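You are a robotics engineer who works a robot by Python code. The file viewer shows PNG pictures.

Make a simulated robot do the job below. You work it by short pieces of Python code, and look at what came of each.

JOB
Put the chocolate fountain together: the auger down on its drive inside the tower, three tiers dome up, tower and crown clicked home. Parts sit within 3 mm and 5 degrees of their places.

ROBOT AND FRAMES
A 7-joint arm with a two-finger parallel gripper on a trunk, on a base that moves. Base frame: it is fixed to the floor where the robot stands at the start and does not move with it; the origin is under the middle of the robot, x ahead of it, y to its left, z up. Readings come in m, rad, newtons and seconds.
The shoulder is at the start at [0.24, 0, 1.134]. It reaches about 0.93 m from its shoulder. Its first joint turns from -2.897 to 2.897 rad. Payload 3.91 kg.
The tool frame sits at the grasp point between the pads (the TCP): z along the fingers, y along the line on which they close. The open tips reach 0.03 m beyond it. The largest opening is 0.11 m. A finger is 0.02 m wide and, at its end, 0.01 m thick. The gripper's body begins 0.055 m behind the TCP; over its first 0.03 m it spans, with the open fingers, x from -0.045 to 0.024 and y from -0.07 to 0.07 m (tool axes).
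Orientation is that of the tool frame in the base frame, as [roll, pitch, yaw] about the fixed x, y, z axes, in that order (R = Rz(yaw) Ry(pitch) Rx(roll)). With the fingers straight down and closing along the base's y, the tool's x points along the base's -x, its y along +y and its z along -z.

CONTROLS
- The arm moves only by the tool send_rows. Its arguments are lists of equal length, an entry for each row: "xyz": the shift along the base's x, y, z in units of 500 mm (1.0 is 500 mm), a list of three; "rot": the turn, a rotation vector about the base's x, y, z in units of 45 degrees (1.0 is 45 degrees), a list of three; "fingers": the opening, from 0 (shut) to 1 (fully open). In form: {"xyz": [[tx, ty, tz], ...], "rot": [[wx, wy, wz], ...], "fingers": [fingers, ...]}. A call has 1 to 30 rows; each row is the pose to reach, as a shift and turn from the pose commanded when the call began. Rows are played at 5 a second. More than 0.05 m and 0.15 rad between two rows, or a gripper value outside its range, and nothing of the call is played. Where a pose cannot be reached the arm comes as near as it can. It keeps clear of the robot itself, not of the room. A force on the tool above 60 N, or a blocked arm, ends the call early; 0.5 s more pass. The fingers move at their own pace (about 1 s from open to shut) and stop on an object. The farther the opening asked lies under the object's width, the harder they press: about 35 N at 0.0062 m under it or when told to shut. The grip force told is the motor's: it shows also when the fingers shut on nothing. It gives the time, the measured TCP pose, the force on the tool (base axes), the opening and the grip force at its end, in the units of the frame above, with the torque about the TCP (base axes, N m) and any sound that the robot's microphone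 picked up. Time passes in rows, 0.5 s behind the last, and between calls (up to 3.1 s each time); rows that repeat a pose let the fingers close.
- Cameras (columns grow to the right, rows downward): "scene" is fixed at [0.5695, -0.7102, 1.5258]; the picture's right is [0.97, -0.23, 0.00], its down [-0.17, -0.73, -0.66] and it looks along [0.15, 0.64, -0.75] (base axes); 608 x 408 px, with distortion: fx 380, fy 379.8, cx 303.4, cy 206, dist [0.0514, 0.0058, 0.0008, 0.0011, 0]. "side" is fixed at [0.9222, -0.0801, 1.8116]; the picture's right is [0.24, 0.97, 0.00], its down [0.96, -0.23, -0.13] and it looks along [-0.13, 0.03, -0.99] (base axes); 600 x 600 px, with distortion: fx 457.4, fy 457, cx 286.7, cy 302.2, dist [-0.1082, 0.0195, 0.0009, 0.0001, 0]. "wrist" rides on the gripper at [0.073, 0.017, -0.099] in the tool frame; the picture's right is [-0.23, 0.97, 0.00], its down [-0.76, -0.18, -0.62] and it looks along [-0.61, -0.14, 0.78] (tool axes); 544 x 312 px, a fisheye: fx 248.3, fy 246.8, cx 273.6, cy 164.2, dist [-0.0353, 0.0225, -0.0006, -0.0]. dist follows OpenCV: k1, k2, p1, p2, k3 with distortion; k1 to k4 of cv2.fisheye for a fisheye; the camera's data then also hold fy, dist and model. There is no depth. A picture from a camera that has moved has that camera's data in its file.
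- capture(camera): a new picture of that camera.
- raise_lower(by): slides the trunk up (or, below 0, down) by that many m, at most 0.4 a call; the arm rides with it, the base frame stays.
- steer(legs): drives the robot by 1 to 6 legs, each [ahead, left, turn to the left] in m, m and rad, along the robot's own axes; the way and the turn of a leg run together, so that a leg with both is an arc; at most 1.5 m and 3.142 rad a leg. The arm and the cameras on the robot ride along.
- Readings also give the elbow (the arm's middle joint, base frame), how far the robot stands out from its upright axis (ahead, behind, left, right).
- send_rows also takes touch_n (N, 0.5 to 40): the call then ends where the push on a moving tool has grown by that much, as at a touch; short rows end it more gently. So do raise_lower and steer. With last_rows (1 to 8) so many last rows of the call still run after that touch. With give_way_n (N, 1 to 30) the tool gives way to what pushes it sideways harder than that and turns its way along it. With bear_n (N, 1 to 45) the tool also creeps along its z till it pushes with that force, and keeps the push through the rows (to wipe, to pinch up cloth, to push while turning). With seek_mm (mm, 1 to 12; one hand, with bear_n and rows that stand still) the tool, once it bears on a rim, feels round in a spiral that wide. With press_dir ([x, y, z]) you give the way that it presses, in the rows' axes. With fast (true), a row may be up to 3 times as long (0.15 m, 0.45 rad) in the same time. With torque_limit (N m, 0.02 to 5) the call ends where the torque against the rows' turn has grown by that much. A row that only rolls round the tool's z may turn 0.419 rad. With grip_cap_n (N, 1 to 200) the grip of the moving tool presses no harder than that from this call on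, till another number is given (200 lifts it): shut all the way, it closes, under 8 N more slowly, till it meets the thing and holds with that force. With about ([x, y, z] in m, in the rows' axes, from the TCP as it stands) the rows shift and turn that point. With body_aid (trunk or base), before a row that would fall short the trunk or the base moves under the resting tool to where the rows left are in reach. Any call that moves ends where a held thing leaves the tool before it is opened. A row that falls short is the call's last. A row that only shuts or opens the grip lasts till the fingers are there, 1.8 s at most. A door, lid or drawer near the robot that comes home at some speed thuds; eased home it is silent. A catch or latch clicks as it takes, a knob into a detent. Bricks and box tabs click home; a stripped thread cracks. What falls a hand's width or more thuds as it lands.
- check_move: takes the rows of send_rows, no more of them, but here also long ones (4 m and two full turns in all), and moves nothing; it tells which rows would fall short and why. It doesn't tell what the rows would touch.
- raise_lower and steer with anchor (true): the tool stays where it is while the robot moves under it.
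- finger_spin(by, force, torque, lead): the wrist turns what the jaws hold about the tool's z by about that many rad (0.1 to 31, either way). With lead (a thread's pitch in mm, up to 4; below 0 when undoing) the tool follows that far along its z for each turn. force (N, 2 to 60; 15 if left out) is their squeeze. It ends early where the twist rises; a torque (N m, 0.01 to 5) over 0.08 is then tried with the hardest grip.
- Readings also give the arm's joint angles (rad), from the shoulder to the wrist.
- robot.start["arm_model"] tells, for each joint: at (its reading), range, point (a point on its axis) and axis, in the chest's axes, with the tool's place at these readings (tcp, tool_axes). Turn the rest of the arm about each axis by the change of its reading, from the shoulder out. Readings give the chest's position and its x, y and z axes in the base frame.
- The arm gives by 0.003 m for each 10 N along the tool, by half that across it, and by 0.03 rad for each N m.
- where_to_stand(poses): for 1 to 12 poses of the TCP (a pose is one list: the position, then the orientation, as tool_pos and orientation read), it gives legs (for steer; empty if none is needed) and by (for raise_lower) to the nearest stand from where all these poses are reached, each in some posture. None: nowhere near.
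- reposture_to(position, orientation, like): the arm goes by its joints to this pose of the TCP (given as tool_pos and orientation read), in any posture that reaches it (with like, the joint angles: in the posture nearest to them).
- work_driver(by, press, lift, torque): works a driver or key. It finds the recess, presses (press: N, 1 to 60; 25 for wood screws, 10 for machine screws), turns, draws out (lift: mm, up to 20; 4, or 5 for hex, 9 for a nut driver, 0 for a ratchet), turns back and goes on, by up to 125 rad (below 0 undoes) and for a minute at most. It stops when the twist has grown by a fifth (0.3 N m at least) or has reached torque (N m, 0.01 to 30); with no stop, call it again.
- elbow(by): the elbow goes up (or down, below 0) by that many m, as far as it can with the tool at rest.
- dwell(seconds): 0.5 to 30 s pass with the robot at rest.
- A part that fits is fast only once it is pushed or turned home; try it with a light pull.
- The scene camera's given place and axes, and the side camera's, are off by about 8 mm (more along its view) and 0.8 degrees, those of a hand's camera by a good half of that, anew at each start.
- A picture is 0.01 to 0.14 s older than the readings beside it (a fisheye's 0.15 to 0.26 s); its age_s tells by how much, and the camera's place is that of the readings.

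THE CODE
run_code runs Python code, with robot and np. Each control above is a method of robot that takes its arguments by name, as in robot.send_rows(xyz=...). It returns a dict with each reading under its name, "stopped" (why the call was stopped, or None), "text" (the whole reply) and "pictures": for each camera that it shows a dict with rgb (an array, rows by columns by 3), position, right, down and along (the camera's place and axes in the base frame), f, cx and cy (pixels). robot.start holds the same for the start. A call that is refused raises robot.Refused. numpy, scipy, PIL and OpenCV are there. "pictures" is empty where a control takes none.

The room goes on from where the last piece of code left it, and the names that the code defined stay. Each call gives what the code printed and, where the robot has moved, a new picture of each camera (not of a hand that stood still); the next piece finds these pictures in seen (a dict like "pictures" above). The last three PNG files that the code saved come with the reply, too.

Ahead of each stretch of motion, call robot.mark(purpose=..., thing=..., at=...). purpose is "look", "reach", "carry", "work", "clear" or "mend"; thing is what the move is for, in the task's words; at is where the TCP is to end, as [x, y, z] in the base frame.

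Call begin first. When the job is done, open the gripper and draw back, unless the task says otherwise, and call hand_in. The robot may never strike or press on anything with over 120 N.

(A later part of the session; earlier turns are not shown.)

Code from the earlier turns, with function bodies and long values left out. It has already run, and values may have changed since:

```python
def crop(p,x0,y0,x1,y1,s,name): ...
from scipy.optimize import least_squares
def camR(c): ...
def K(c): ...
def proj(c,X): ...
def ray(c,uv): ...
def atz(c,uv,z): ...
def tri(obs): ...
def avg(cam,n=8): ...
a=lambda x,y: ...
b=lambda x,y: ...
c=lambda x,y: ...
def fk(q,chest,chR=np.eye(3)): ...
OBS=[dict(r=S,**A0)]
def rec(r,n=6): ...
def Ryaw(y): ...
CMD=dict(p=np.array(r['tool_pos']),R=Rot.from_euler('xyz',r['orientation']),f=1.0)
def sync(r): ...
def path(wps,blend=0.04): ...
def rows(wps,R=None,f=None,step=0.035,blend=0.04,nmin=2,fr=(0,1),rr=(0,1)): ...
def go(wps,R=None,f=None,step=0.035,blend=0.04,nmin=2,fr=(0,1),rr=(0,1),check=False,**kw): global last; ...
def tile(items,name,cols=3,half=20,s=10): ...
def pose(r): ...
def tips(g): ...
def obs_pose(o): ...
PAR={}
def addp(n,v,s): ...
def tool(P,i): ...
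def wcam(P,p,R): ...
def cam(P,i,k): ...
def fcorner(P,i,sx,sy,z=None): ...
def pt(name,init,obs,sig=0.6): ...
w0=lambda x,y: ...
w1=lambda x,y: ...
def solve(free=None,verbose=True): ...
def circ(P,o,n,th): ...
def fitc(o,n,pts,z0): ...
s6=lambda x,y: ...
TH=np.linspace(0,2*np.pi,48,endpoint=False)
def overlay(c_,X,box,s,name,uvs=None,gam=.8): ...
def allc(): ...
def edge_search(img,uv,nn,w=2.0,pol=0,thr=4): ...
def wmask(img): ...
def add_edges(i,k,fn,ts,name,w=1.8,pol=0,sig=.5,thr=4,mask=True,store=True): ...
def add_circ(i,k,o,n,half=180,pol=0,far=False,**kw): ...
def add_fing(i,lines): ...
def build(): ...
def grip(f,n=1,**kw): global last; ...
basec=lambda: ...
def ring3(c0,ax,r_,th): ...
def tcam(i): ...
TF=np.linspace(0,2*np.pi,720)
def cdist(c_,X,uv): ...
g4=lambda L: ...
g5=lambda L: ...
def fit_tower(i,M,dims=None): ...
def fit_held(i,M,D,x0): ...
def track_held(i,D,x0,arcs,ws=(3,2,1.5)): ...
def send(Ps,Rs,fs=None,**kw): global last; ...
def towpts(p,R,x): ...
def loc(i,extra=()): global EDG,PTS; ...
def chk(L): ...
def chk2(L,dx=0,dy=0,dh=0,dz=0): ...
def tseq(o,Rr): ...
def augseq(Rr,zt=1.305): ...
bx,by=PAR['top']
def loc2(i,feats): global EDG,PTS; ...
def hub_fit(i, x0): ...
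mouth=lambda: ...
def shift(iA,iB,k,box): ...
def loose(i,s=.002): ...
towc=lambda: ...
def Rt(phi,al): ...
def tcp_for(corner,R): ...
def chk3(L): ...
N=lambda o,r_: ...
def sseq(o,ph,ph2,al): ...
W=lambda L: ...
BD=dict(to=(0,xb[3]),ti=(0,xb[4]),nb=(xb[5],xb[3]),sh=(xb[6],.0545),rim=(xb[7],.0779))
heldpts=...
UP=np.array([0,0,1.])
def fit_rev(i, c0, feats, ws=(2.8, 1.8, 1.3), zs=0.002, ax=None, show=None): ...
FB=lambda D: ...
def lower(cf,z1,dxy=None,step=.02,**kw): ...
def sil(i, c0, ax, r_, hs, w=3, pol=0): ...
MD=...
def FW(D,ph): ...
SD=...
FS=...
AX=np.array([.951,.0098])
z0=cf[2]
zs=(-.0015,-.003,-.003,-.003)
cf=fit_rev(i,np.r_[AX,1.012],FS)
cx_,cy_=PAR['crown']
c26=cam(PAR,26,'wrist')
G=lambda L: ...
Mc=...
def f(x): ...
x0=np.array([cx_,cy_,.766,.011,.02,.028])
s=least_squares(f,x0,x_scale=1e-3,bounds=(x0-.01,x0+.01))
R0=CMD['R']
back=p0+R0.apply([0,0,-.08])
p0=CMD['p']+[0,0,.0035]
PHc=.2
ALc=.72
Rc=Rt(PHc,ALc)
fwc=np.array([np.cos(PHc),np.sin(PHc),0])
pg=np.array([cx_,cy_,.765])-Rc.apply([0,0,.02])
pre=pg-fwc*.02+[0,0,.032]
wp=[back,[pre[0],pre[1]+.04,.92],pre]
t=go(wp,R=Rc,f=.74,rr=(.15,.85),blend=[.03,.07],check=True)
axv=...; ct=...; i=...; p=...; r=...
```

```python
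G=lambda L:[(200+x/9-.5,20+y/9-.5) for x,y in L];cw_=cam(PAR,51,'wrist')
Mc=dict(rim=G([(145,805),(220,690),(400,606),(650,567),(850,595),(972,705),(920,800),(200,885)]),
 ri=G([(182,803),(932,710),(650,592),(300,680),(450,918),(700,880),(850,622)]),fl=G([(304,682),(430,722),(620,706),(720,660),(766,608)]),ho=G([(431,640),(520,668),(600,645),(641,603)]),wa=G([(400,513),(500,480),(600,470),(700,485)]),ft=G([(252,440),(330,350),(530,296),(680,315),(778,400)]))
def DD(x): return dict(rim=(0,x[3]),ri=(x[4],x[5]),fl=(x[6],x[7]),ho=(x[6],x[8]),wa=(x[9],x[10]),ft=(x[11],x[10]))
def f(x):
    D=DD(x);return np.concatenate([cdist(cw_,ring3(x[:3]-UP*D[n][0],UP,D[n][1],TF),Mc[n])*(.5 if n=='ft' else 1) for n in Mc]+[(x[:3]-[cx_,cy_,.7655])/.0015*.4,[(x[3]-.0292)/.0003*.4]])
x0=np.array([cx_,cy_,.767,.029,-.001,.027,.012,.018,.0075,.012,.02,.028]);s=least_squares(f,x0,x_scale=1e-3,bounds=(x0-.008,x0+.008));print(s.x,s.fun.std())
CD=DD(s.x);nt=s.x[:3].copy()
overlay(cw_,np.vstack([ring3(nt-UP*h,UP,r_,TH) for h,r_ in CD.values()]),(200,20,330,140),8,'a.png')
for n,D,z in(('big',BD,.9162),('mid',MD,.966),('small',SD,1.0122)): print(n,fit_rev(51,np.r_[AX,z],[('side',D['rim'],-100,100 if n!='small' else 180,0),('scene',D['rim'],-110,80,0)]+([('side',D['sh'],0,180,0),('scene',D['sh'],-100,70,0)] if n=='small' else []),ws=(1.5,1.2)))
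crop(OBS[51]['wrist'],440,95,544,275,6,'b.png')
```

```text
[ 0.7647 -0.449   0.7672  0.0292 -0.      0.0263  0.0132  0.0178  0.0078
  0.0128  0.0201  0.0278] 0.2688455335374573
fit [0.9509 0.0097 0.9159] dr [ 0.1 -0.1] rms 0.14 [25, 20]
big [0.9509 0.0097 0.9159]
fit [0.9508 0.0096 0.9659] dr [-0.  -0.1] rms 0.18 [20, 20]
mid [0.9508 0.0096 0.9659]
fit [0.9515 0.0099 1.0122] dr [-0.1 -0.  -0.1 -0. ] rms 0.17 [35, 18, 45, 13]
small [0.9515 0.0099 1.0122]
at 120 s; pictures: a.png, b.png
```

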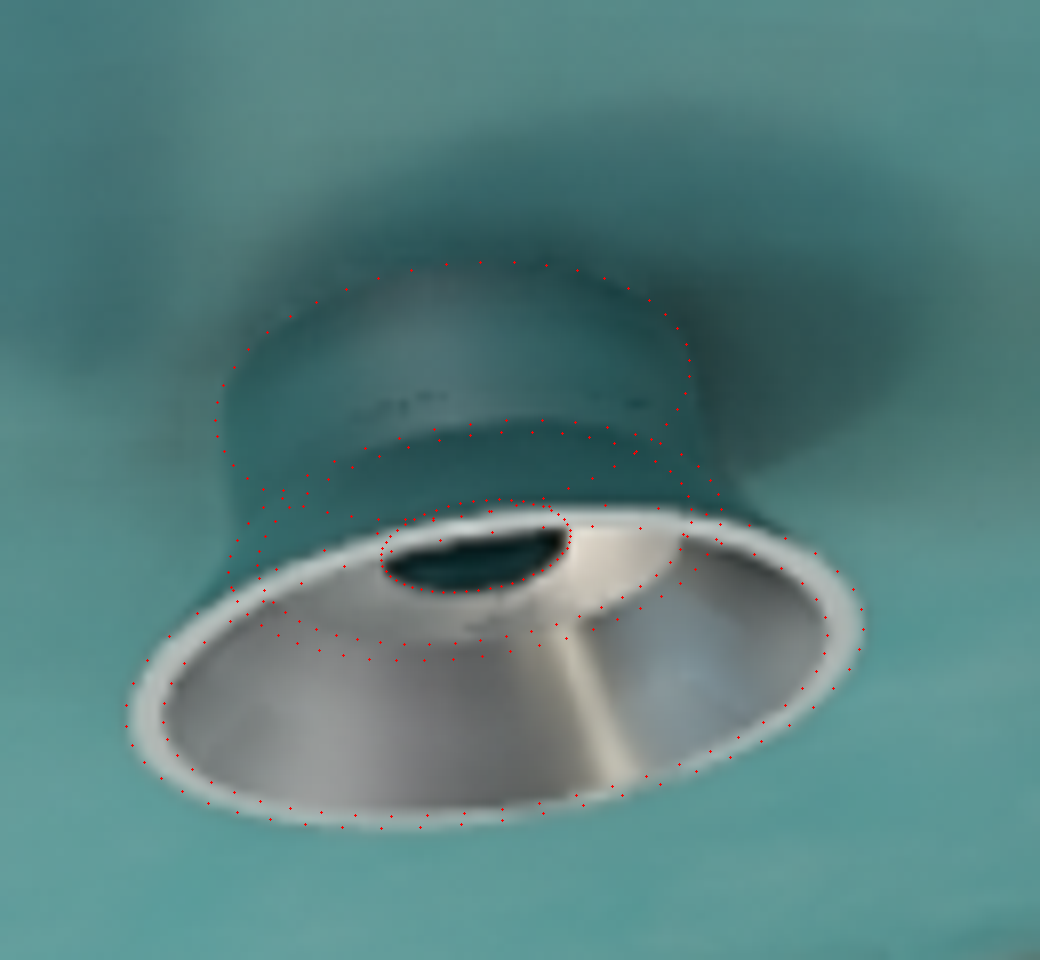

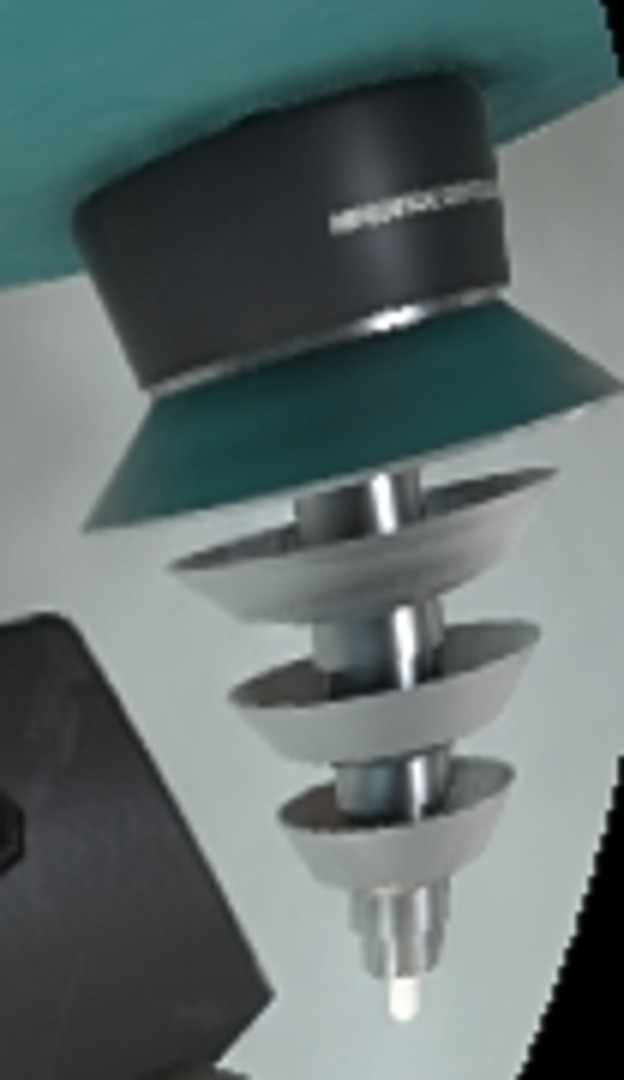

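```python
CMD['p']=p.copy()
pg=nt-Rc.apply([0,0,.0195])
robot.mark(purpose='reach',thing='crown',at=pg.tolist())
r=send([p+(pg-p)*u for u in(.25,.6,.88,1)],[Rc]*4,[.72,.7,.67,.65])
assert abs(r['contact_force'][2])<2.5
r=send([pg],[Rc],[0.]);d=rec(r);i=len(OBS)-1;I_CG=i
p,R=tool(PAR,i);axv=R.inv().apply(-UP)
def FWc(ph):
    a0=np.degrees(ph)+180
    return [('wrist',CD['rim'],a0,65,-1),('wrist',CD['ri'],a0,110,1),('wrist',CD['rim'],a0+180,60,0),('wrist',CD['wa'],a0,40,0)]
nt=fit_rev(i,nt,FWc(PHc),ws=(4,2.5,1.3),zs=.003,show=[('wrist',(185,50,345,180),7,'b.png')]);ct=R.inv().apply(nt-p);print(ct,axv)
```

```text
stopped: None
time: 121.5
tool_pos: [0.7495, -0.4503, 0.784]
orientation: [3.14, 0.72, -2.943]
contact_force: [0.5, -0.2, -0.2]
torque: [0.02, 0.04, -0.03]
finger_gap: 0.0713
grasp_force: 0.1
joint angles: [0.211, 1.485, 2.056, 1.974, 2.468, 1.578, 0.922]
elbow: [0.6897, -0.1566, 1.0874]
stopped: None
time: 122.9
tool_pos: [0.7495, -0.4502, 0.7839]
orientation: [3.14, 0.72, -2.943]
contact_force: [0.1, -0.6, -0.3]
mean force: [0.12, 0.06, 0.02]
torque: [0.0, -0.01, -0.02]
finger_gap: 0.0558
grasp_force: 34.8
joint angles: [0.211, 1.485, 2.056, 1.974, 2.468, 1.578, 0.922]
elbow: [0.6897, -0.1566, 1.0874]
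obs 52
fit [ 0.764  -0.4481  0.7685] dr [-0.1  0.  -0.3  0.2] rms 0.31 [15, 19, 10, 12]
[-0.0009 -0.0002  0.0208] [ 0.6602 -0.0007  0.7511]
at 123 s; pictures: scene, wrist, side, b.png
```

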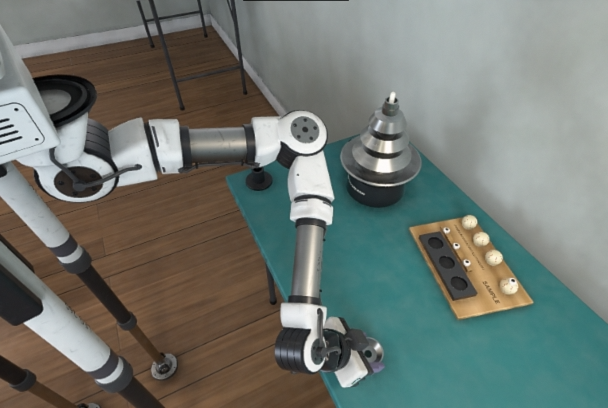

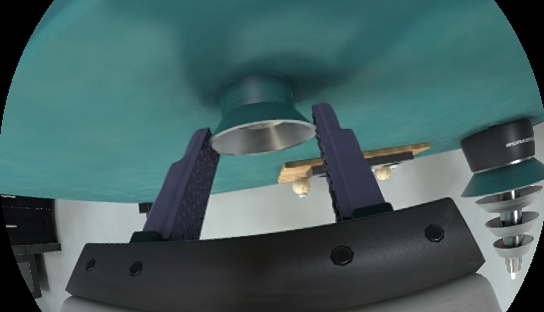

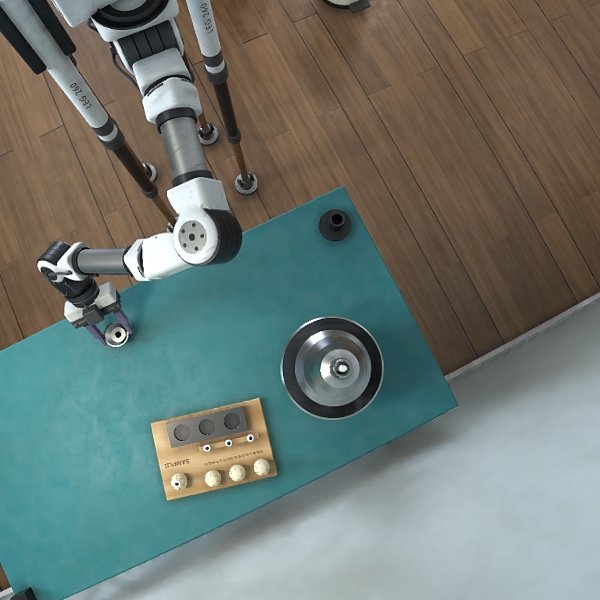

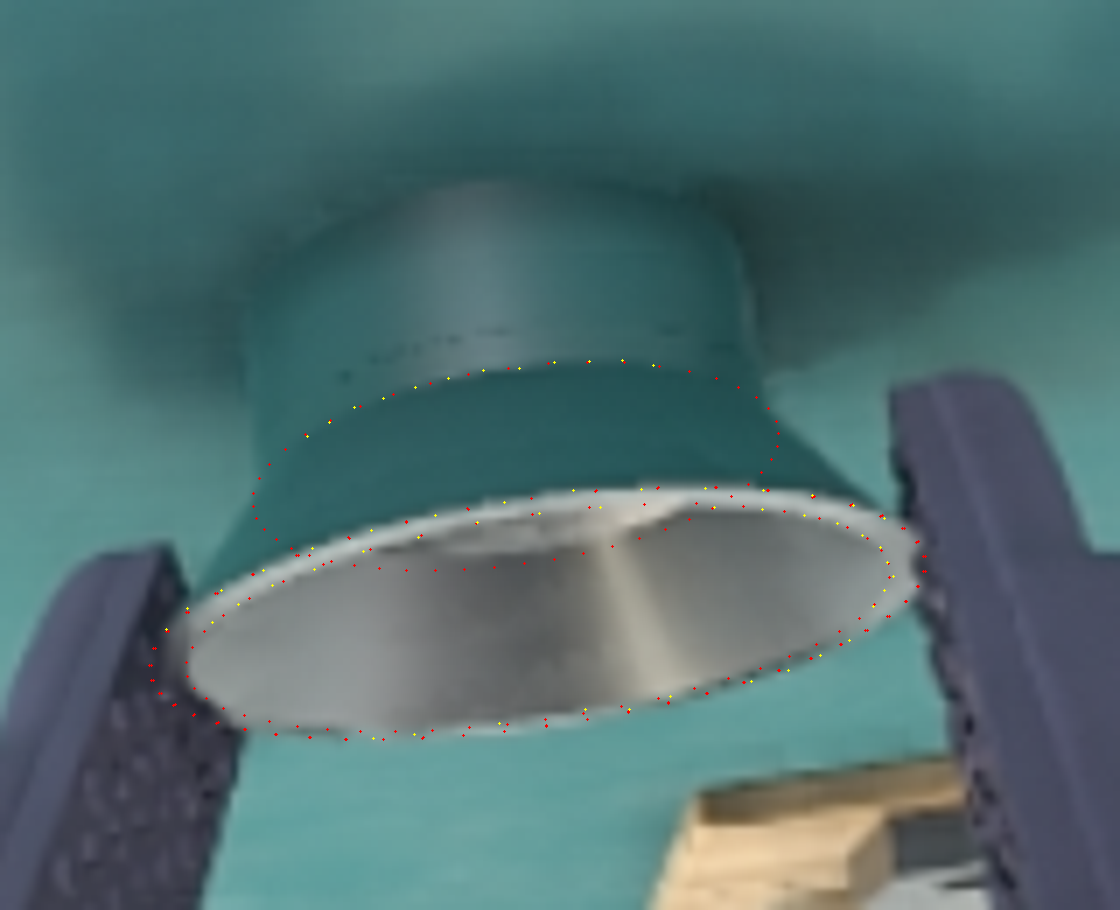

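```python
R2=Rt(.3,ALc);off=R2.apply(ct)
robot.mark(purpose='carry',thing='crown',at=(np.r_[AX,1.046]-off).tolist())
p0=CMD['p'].copy()
wp=[p0+[0,0,.07],np.array([.9,-.115,1.1])-off,np.r_[AX,1.094]-off]
t=go(wp,R=R2,step=.028,blend=.05,rr=(.1,.9),check=True)
if 'every row' in t['text']:
    r=go(wp,R=R2,step=.028,blend=.05,rr=(.1,.9));d=rec(r);i=len(OBS)-1
    p,R=tool(PAR,i);cw=p+R.apply(ct);print(cw,R.apply(axv))
    X=heldpts(i,ct,axv,CD)
    overlay(cam(PAR,i,'wrist'),X,(170,0,350,180),6,'a.png',proj(cam(PAR,i,'wrist'),mouth()))
    overlay(cam(PAR,i,'scene'),X,(365,60,425,120),15,'b.png')
    overlay(cam(PAR,i,'side'),X,(318,340,378,400),15,'c.png')
```

```text
every row is in reach
stopped: None
time: 128.3
tool_pos: [0.9353, 0.0059, 1.1093]
orientation: [-3.139, 0.72, -2.84]
contact_force: [0.3, -0.4, -1.0]
torque: [-0.02, 0.0, 0.0]
finger_gap: 0.0558
grasp_force: 34.6
joint angles: [-0.843, 1.81, 1.436, 1.758, 1.88, 1.201, 2.183]
elbow: [0.4878, 0.13, 1.2241]
joints allow a turn about the tool's z of: [0.873, -5.76]
trunk travel left (down, up): [-0.65, 0.033]
robot x, y, heading: [0.1108, -0.2701, 0.372]
stands out: [0.9, 0.34, 0.34, 0.34]
chest position: [0.2382, -0.2201, 1.1336]
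chest axes: [[0.9321, 0.3623, -0.0001], [-0.3623, 0.9321, 0.0], [0.0001, 0.0, 1.0]]
obs 53
[0.9491 0.0097 1.0944] [ 0.0008 -0.0029 -1.    ]
at 128 s; pictures: scene, wrist, side, a.png, b.png, c.png
```

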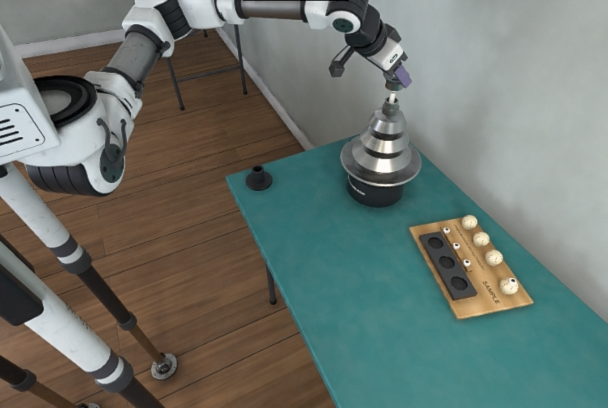

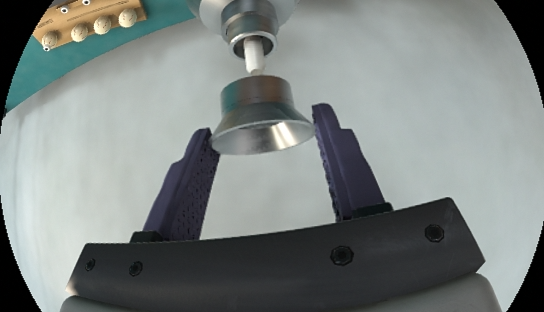

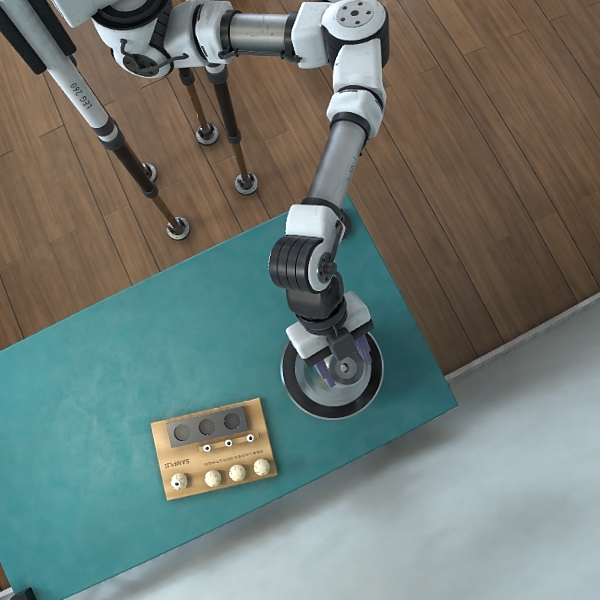

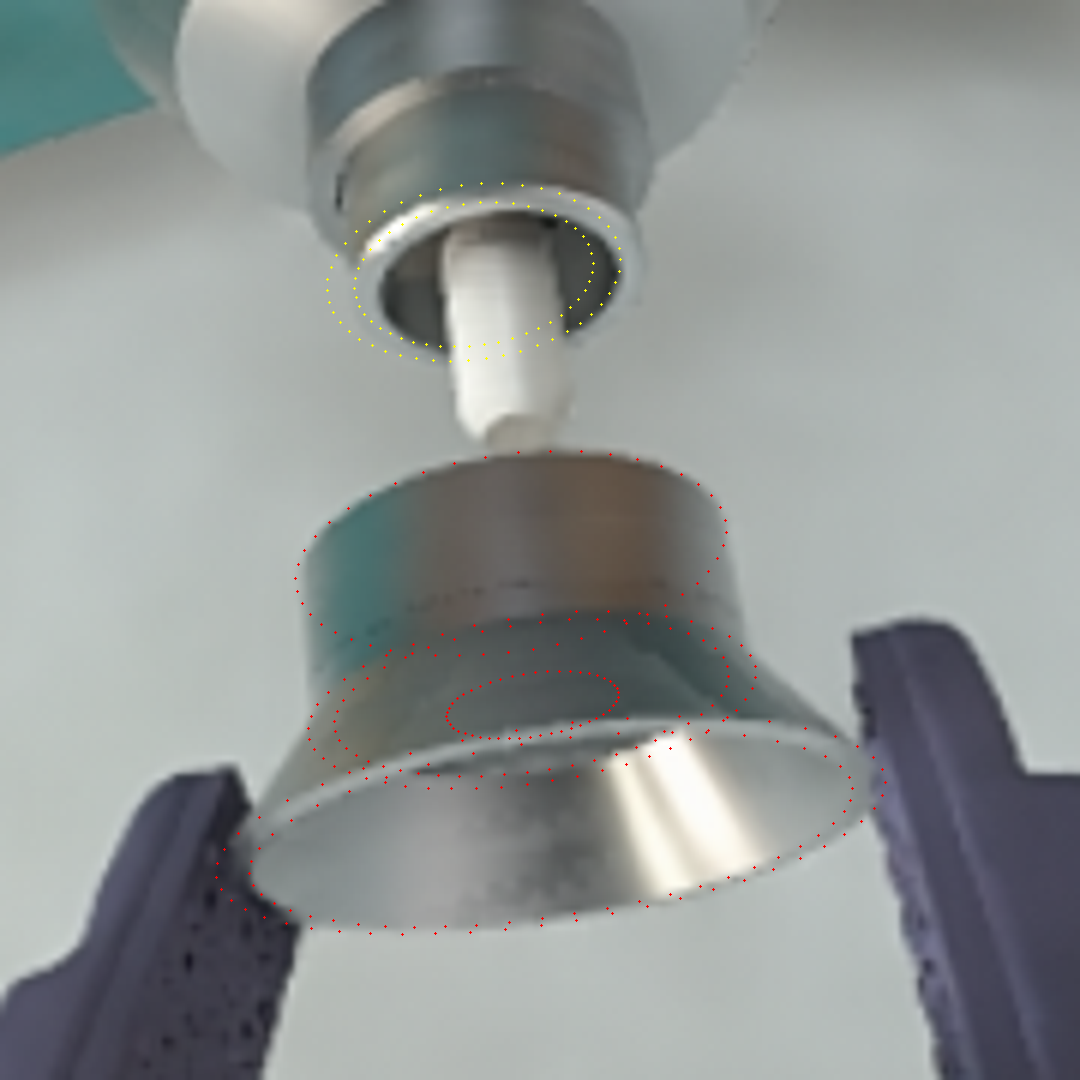

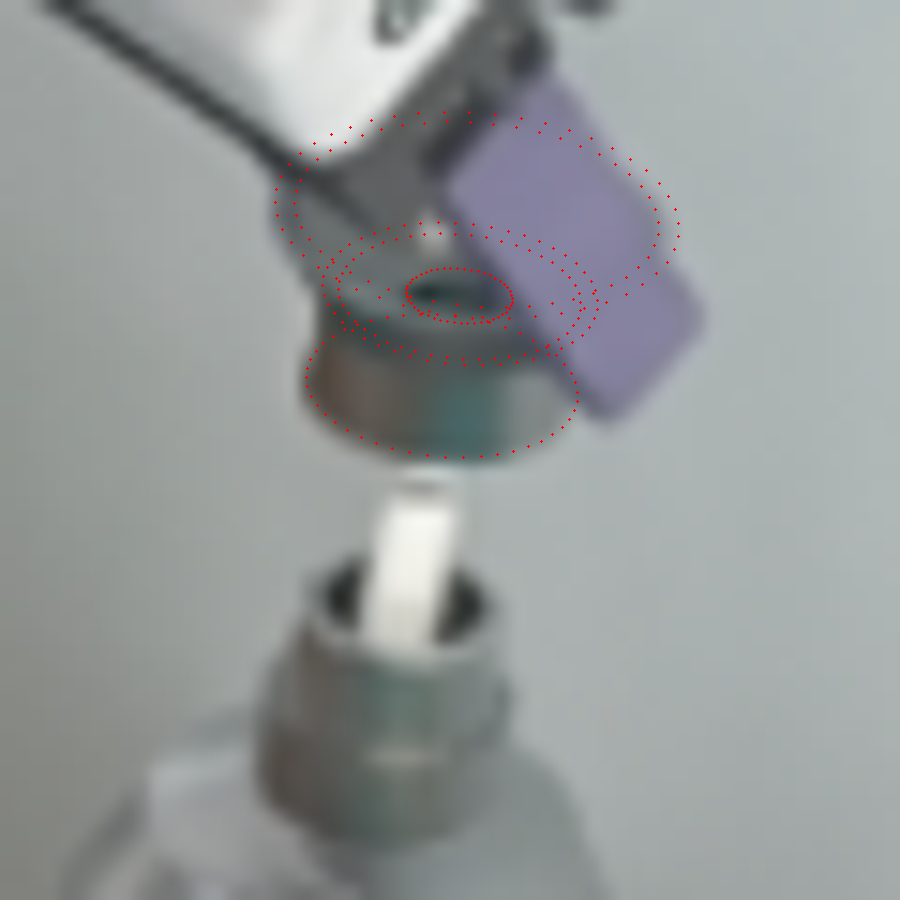

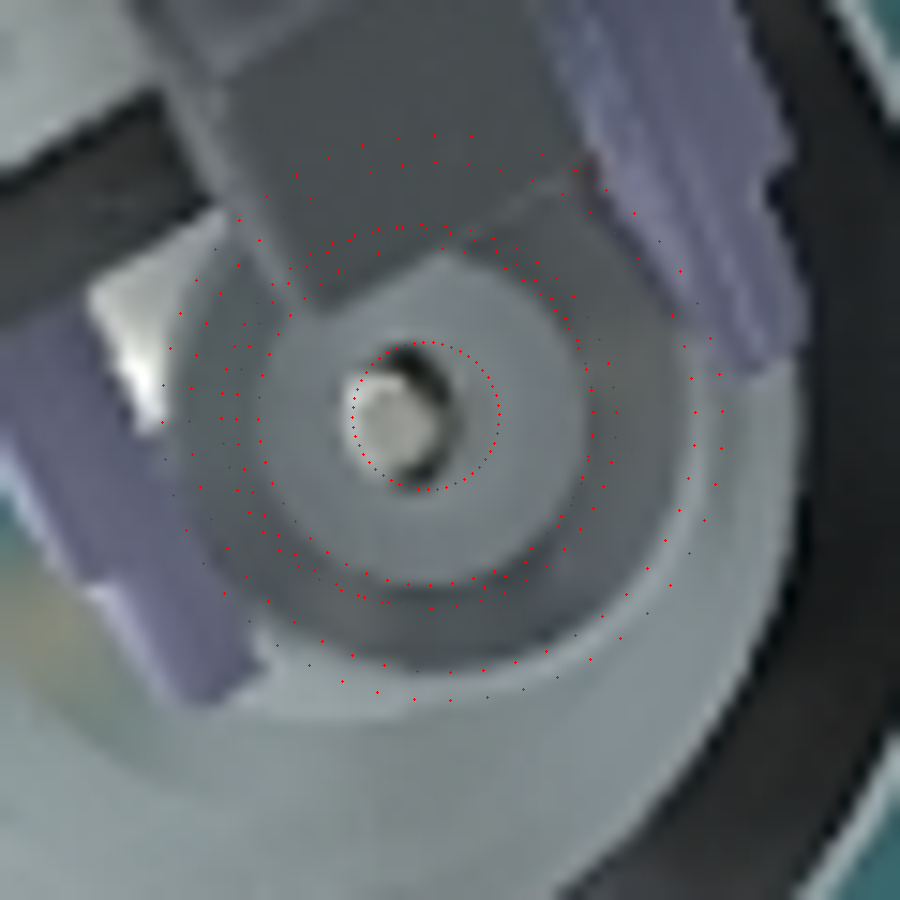

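```python
FC=[('side',CD['ri'],25,70,0),('side',CD['fl'],10,120,0),('scene',CD['ft'],-125,75,0)]
cf=fit_rev(i,cw,FC,ws=(1.5,1.2));print('off',cf[:2]-AX)
print('tower',shift(44,51,'scene',(384,90,402,106)),shift(44,51,'side',(334,360,351,377)))
AX=np.array([.9513,.0099])
p0=CMD['p'].copy();dxy=(AX-cf[:2])*.8;dz=1.068-cf[2]
r=send([p0+np.r_[dxy,dz*k] for k in(.15,.5,.85,1,1,1,1)],[CMD['R']]*7);d=rec(r);i=len(OBS)-1
cf=fit_rev(i,np.r_[AX,1.068],FC,ws=(1.8,1.2),show=[('side',(318,340,378,400),15,'c.png')]);print('off',cf[:2]-AX)
xs,u=sil(i,ct,axv,.02,np.linspace(.016,.026,12),w=3);xs2,u=sil(i,ct,axv,.0159,np.linspace(.042,.052,12),w=4);print(tool(PAR,i)[1].apply(u))
TT=dict(a=(cf[2]-1.0296,.0159),b=(cf[2]-1.0122,.0197),c=(cf[2]-1.0122+.015,.0197),d=(cf[2]-1.0122+.0226,.0346))
overlay(cam(PAR,i,'wrist'),heldpts(i,ct,axv,CD),(170,0,350,180),6,'a.png',proj(cam(PAR,i,'wrist'),heldpts(i,ct,axv,TT)))
```

```text
fit [0.9491 0.0091 1.0934] dr [ 0.  -0.3  0.2] rms 0.13 [17, 30, 18]
off [-0.0019 -0.0007]
tower (0.997, array([-0.  , -0.03])) (0.984, array([ 0.  , -0.01]))
stopped: None
time: 129.8
tool_pos: [0.9356, 0.0064, 1.0848]
orientation: [-3.139, 0.722, -2.84]
contact_force: [0.3, -0.1, 0.1]
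mean force: [0.17, -0.03, -0.41]
torque: [0.01, 0.04, -0.03]
finger_gap: 0.0558
grasp_force: 34.9
joint angles: [-0.841, 1.77, 1.464, 1.773, 1.932, 1.187, 2.164]
elbow: [0.4883, 0.1353, 1.2112]
obs 54
fit [0.9508 0.01   1.0675] dr [ 0.  -0.3 -0. ] rms 0.15 [17, 30, 14]
off [-0.0005  0.0001]
sil lateral 0.17 r 19.69 rms 0.23 [12, 12]
sil lateral 0.08 r 15.63 rms 0.55 [8, 12]
[-0.124   0.9923 -0.0027]
at 130 s; pictures: scene, wrist, side, c.png, a.png
```

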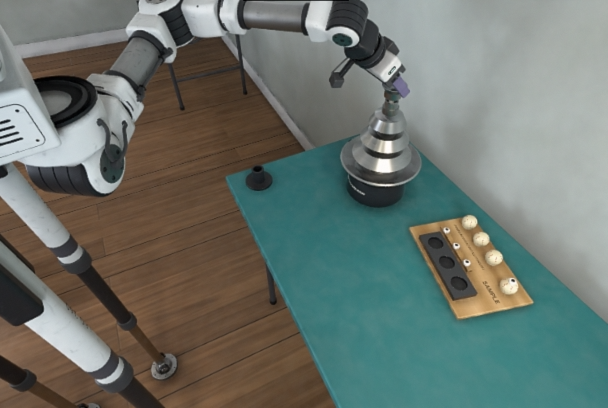

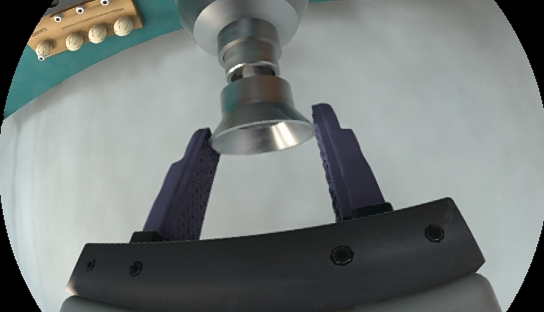

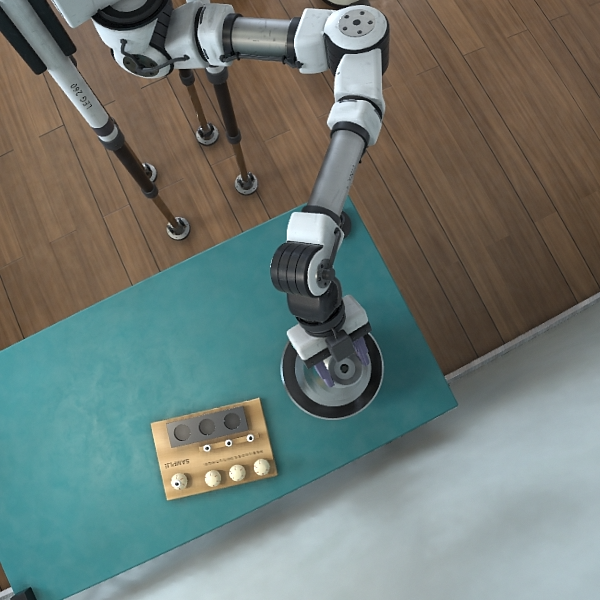

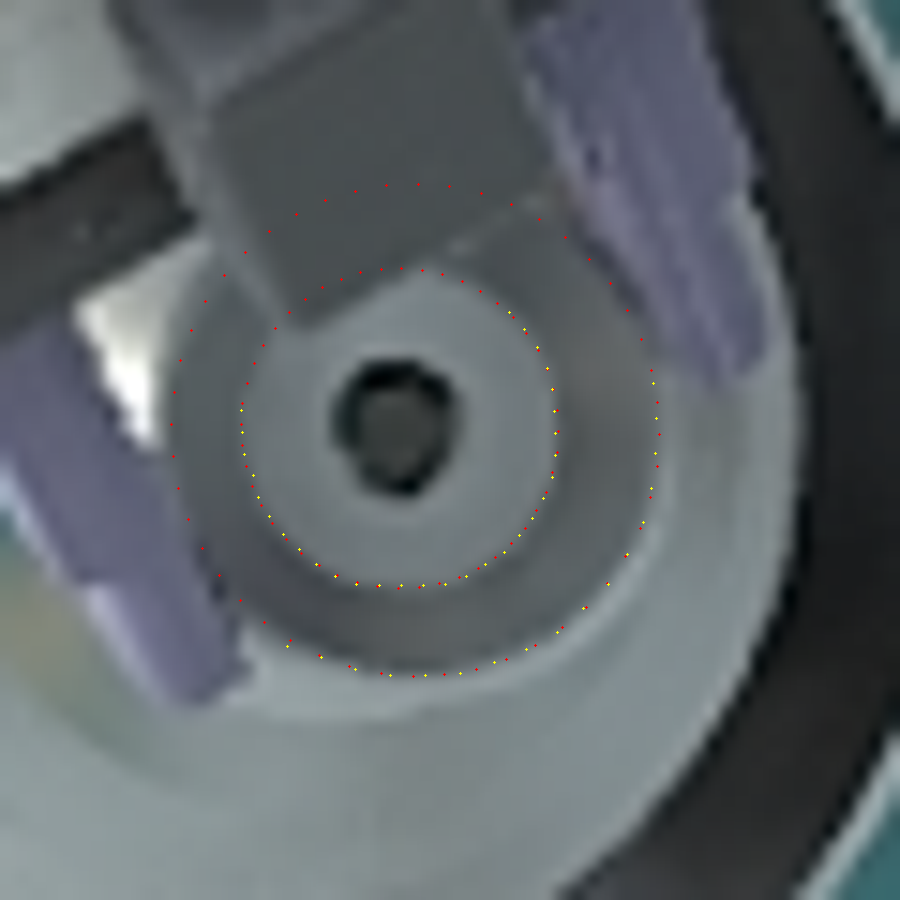

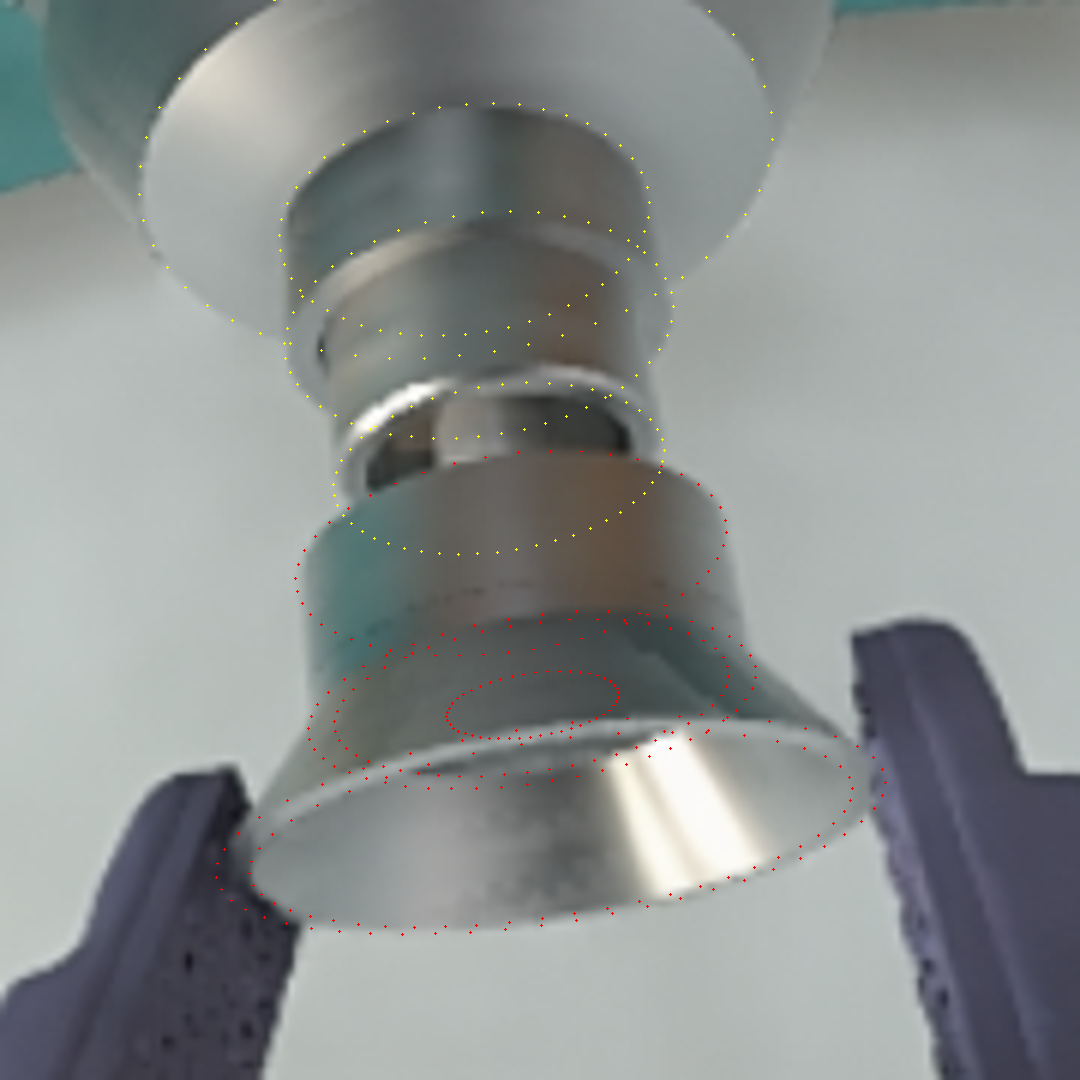

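```python
p0=CMD['p']+[.0003,0,0];z0=cf[2]
zs=(-.003,-.007,-.0105,-.0135,-.016,-.016,-.016)
r=send([p0+[0,0,z] for z in zs],[CMD['R']]*len(zs));d=rec(r);i=len(OBS)-1
cf=fit_rev(i,np.r_[AX,z0-.016],FC,ws=(1.8,1.2));print('off',cf[:2]-AX,'in hand',shift(54,i,'wrist',(225,85,300,145)))
if r['mean force'][2]<1:
    robot.mark(purpose='work',thing='crown',at=(CMD['p']+[0,0,-.007]).tolist())
    p0=CMD['p'].copy();zs=(-.003,-.0055,-.0075,-.009,-.0105,-.0105,-.0105)
    r=send([p0+[0,0,z] for z in zs],[CMD['R']]*len(zs));d=rec(r);i=len(OBS)-1
    cf=fit_rev(i,np.r_[AX,z0-.023],FC,ws=(1.8,1.2));print('off',cf[:2]-AX,'in hand',shift(54,i,'wrist',(225,85,300,145)))
overlay(cam(PAR,i,'wrist'),heldpts(i,ct,axv,CD),(170,0,350,180),6,'a.png')
```

```text
stopped: None
time: 131.3
tool_pos: [0.9378, 0.0059, 1.0707]
orientation: [-3.141, 0.722, -2.838]
contact_force: [0.0, 0.9, 1.1]
mean force: [0.25, 0.51, 0.4]
torque: [0.06, -0.01, 0.0]
finger_gap: 0.0558
grasp_force: 35.3
joint angles: [-0.84, 1.754, 1.489, 1.784, 1.962, 1.173, 2.147]
elbow: [0.4905, 0.1358, 1.203]
obs 55
fit [0.9514 0.0093 1.0541] dr [-0.  -0.4  0.2] rms 0.18 [16, 30, 14]
off [ 0.0001 -0.0006] in hand (0.976, array([ 0.15, -0.04]))
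stopped: None
time: 132.8
tool_pos: [0.9381, 0.0067, 1.0613]
orientation: [-3.141, 0.722, -2.838]
contact_force: [-1.2, 0.2, 5.4]
mean force: [-0.27, 0.26, 4.41]
torque: [0.04, 0.01, -0.01]
finger_gap: 0.0558
grasp_force: 34.9
joint angles: [-0.841, 1.744, 1.504, 1.789, 1.981, 1.161, 2.138]
elbow: [0.4877, 0.1343, 1.1963]
heard: snap
obs 56
fit [0.9515 0.0106 1.04  ] dr [ 0.  -0.3  0.1] rms 0.39 [17, 30, 18]
off [0.0002 0.0007] in hand (0.966, array([ 0.27, -0.08]))
at 133 s; pictures: scene, wrist, side, a.png
```

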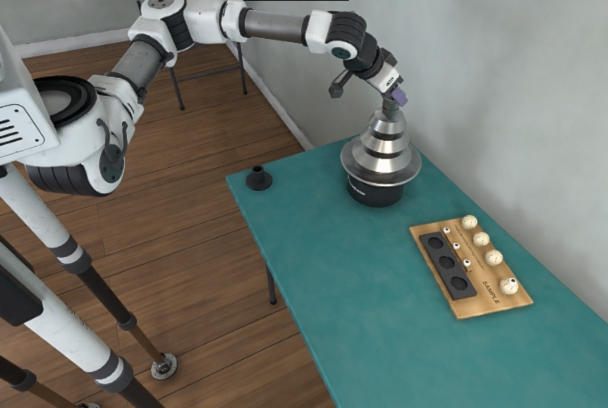

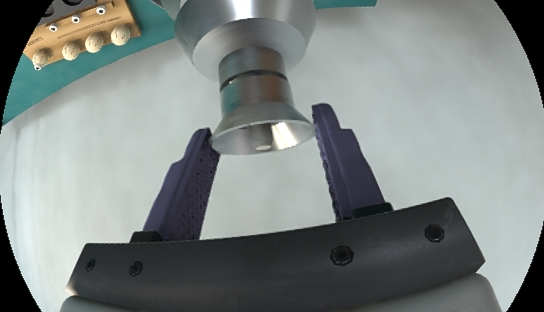

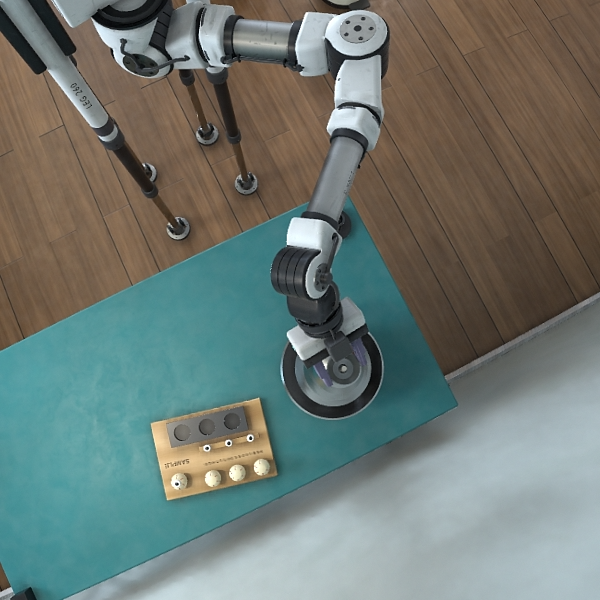

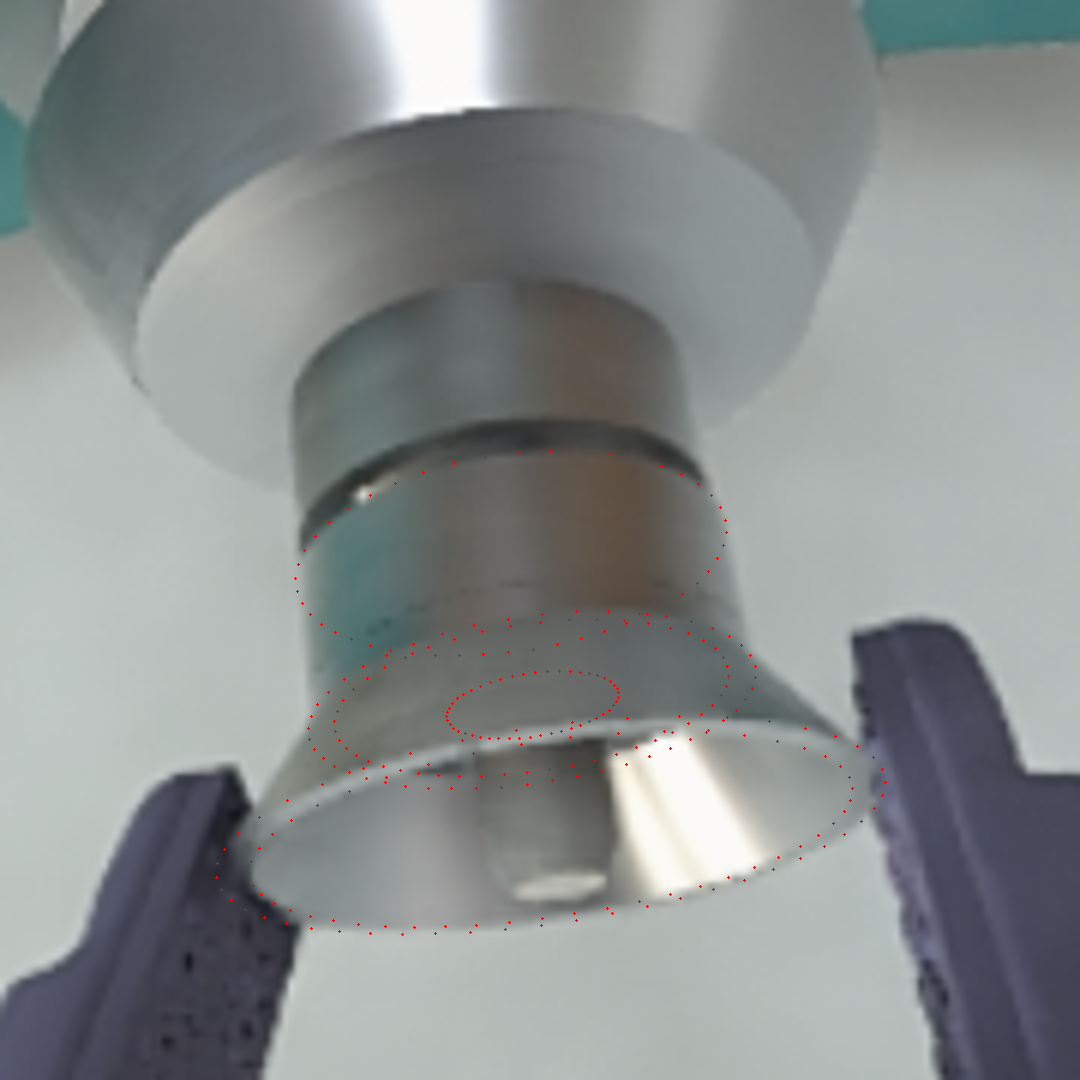

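```python
p0=CMD['p'].copy();R0=CMD['R']
robot.mark(purpose='work',thing='crown',at=p0.tolist())
zs=(-.0013,-.0025,-.0025,-.0025)
r=send([p0+[0,0,z] for z in zs],[R0]*len(zs));d=rec(r);I_PR=len(OBS)-1
if 'pop' not in r['text']:
    zs=(-.0005,.0012,.0022,.0022,.0022)
    r=send([p0+[0,0,z] for z in zs],[R0]*len(zs));d=rec(r);i=len(OBS)-1
    print('tier vs hand',shift(I_PR,i,'wrist',(195,10,310,70)),'crown in hand',shift(I_PR,i,'wrist',(225,85,300,145)))
```

```text
stopped: None
time: 133.7
tool_pos: [0.938, 0.0067, 1.0612]
orientation: [3.141, 0.728, -2.84]
contact_force: [1.5, 1.2, 9.8]
mean force: [0.95, 0.99, 9.01]
torque: [0.1, -0.05, -0.02]
finger_gap: 0.0558
grasp_force: 34.4
joint angles: [-0.845, 1.742, 1.506, 1.792, 1.988, 1.157, 2.133]
elbow: [0.4878, 0.1341, 1.1973]
obs 57
stopped: None
time: 134.8
tool_pos: [0.938, 0.0064, 1.0613]
orientation: [3.141, 0.72, -2.842]
contact_force: [0.9, 0.9, 0.6]
mean force: [0.14, 0.99, 1.31]
torque: [0.06, 0.0, -0.03]
finger_gap: 0.0558
grasp_force: 35.3
joint angles: [-0.843, 1.745, 1.503, 1.789, 1.976, 1.162, 2.138]
elbow: [0.4896, 0.1353, 1.1965]
heard: pop
obs 58
tier vs hand (0.997, array([0.43, 0.21])) crown in hand (0.994, array([ 0.35, -0.17]))
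at 135 s; pictures: scene, wrist, side
```

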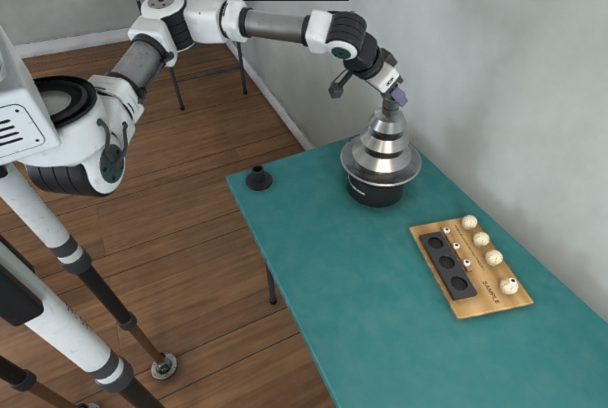

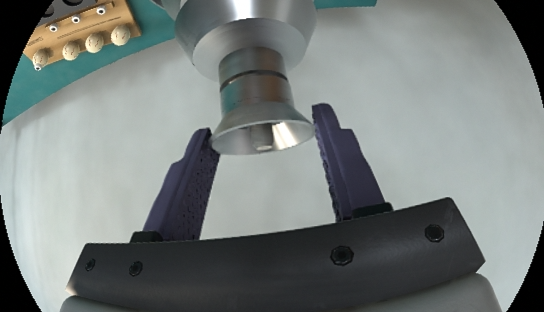

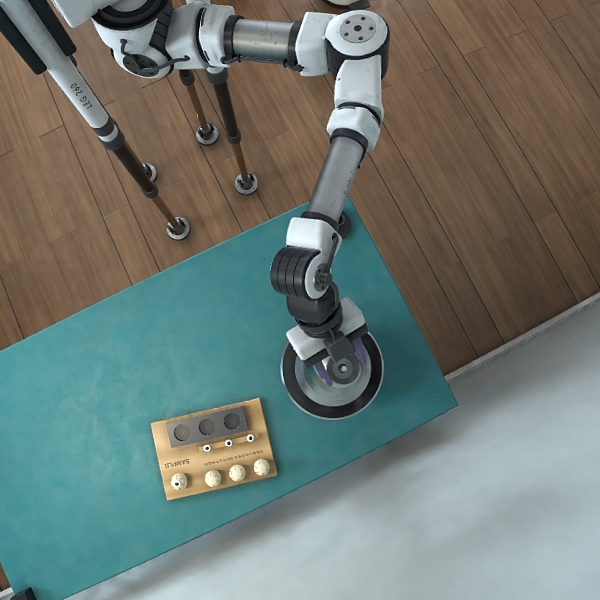

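```python
p1=CMD['p'].copy()
zs=(.001,.002,.003,.003,.003)
r=send([p1+[0,.0002,z] for z in zs],[R0]*len(zs));d=rec(r);i=len(OBS)-1
print('tier vs hand',shift(58,i,'wrist',(195,10,310,70)),'crown in hand',shift(58,i,'wrist',(225,85,300,145)),'tiers in scene',shift(51,i,'scene',(358,125,412,176)))
```

```text
stopped: None
time: 135.9
tool_pos: [0.9376, 0.0068, 1.0628]
orientation: [-3.14, 0.718, -2.842]
contact_force: [-0.3, 0.2, -4.4]
mean force: [0.21, 0.29, -4.8]
torque: [-0.01, 0.06, 0.02]
finger_gap: 0.0558
grasp_force: 35.0
joint angles: [-0.841, 1.747, 1.501, 1.784, 1.969, 1.164, 2.143]
elbow: [0.4897, 0.1352, 1.1989]
obs 59
tier vs hand (0.996, array([ 0.15, -0.1 ])) crown in hand (0.993, array([-0.32, -0.54])) tiers in scene (0.985, array([ 0.1 , -0.55]))
at 136 s; pictures: scene, wrist, side
```

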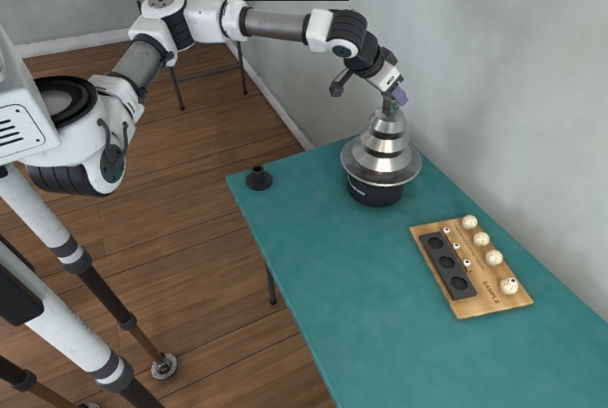

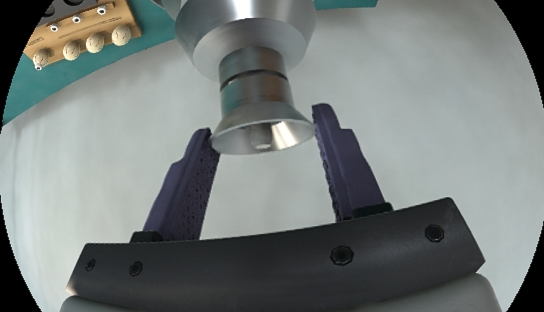

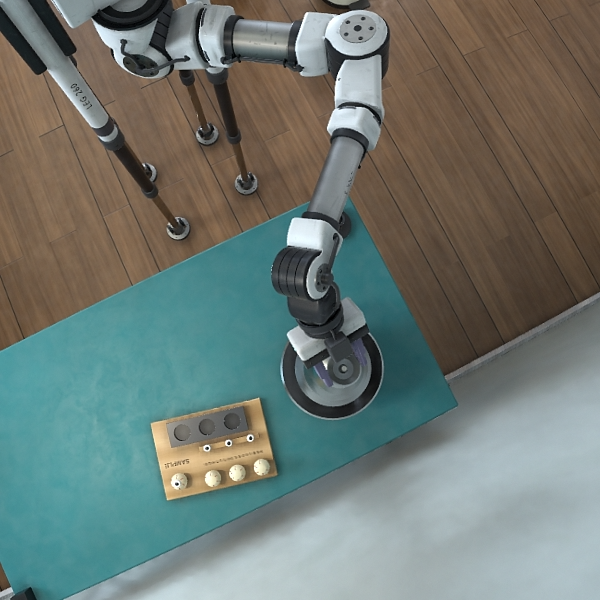

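```python
for j in(56,57,58,59):
    print(j,'crown side',shift(56,j,'side',(336,363,358,384)),'tiers side',shift(51,j,'side',(300,385,372,410)),'tiers scene',shift(51,j,'scene',(366,116,408,142)),shift(51,j,'scene',(356,150,412,176)))
    fit_rev(j,np.r_[AX,1.044+(.0015 if j==59 else 0)],FC[:2],ws=(1.5,1.2),zs=1e-5)
```

```text
56 crown side (1.0, array([0., 0.])) tiers side (0.998, array([0.  , 0.01])) tiers scene (0.947, array([0.05, 0.1 ])) (0.998, array([-0.07,  0.02]))
fit [0.9513 0.0101 1.044 ] dr [-0.  -0.4] rms 0.10 [17, 30]
57 crown side (0.998, array([-0.01, -0.03])) tiers side (0.998, array([-0.  ,  0.01])) tiers scene (0.948, array([0.02, 0.1 ])) (0.998, array([-0.08,  0.03]))
fit [0.9513 0.0101 1.044 ] dr [-0.1 -0.4] rms 0.12 [17, 30]
58 crown side (0.976, array([-0.16, -0.13])) tiers side (0.998, array([-0.05, -0.  ])) tiers scene (0.95, array([-0.05,  0.2 ])) (0.996, array([-0.11,  0.12]))
fit [0.9509 0.0096 1.044 ] dr [-0.  -0.3] rms 0.10 [17, 30]
59 crown side (0.934, array([0.23, 0.02])) tiers side (0.995, array([0.01, 0.12])) tiers scene (0.941, array([ 0.25, -0.56])) (0.993, array([ 0.07, -0.53]))
fit [0.9516 0.0101 1.0455] dr [ 0.  -0.4] rms 0.10 [17, 30]
at 136 s; pictures: none, as the robot has not moved
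```

```python
pb=p0+[0,.0002,0]
robot.mark(purpose='work',thing='tower',at=pb.tolist())
zs=(.0075,.009,.007,.0045,.0025,.001,0,-.001,-.001,-.001)
r=send([pb+[0,0,z] for z in zs],[R0]*len(zs));d=rec(r);i=len(OBS)-1
print('crown side',shift(56,i,'side',(336,363,358,384)),'tiers scene',shift(51,i,'scene',(356,150,412,176)))
```

```text
stopped: None
time: 138.0
tool_pos: [0.9382, 0.006, 1.0619]
orientation: [-3.141, 0.724, -2.84]
contact_force: [-0.6, 1.2, 2.9]
mean force: [-0.23, 1.34, 3.92]
torque: [0.12, -0.02, 0.01]
finger_gap: 0.0558
grasp_force: 34.9
joint angles: [-0.841, 1.745, 1.506, 1.789, 1.979, 1.159, 2.135]
elbow: [0.4897, 0.1352, 1.1989]
heard: snap
obs 60
crown side (0.989, array([-0.01,  0.03])) tiers scene (0.997, array([ 0.04, -0.02]))
at 138 s; pictures: scene, wrist, side
```

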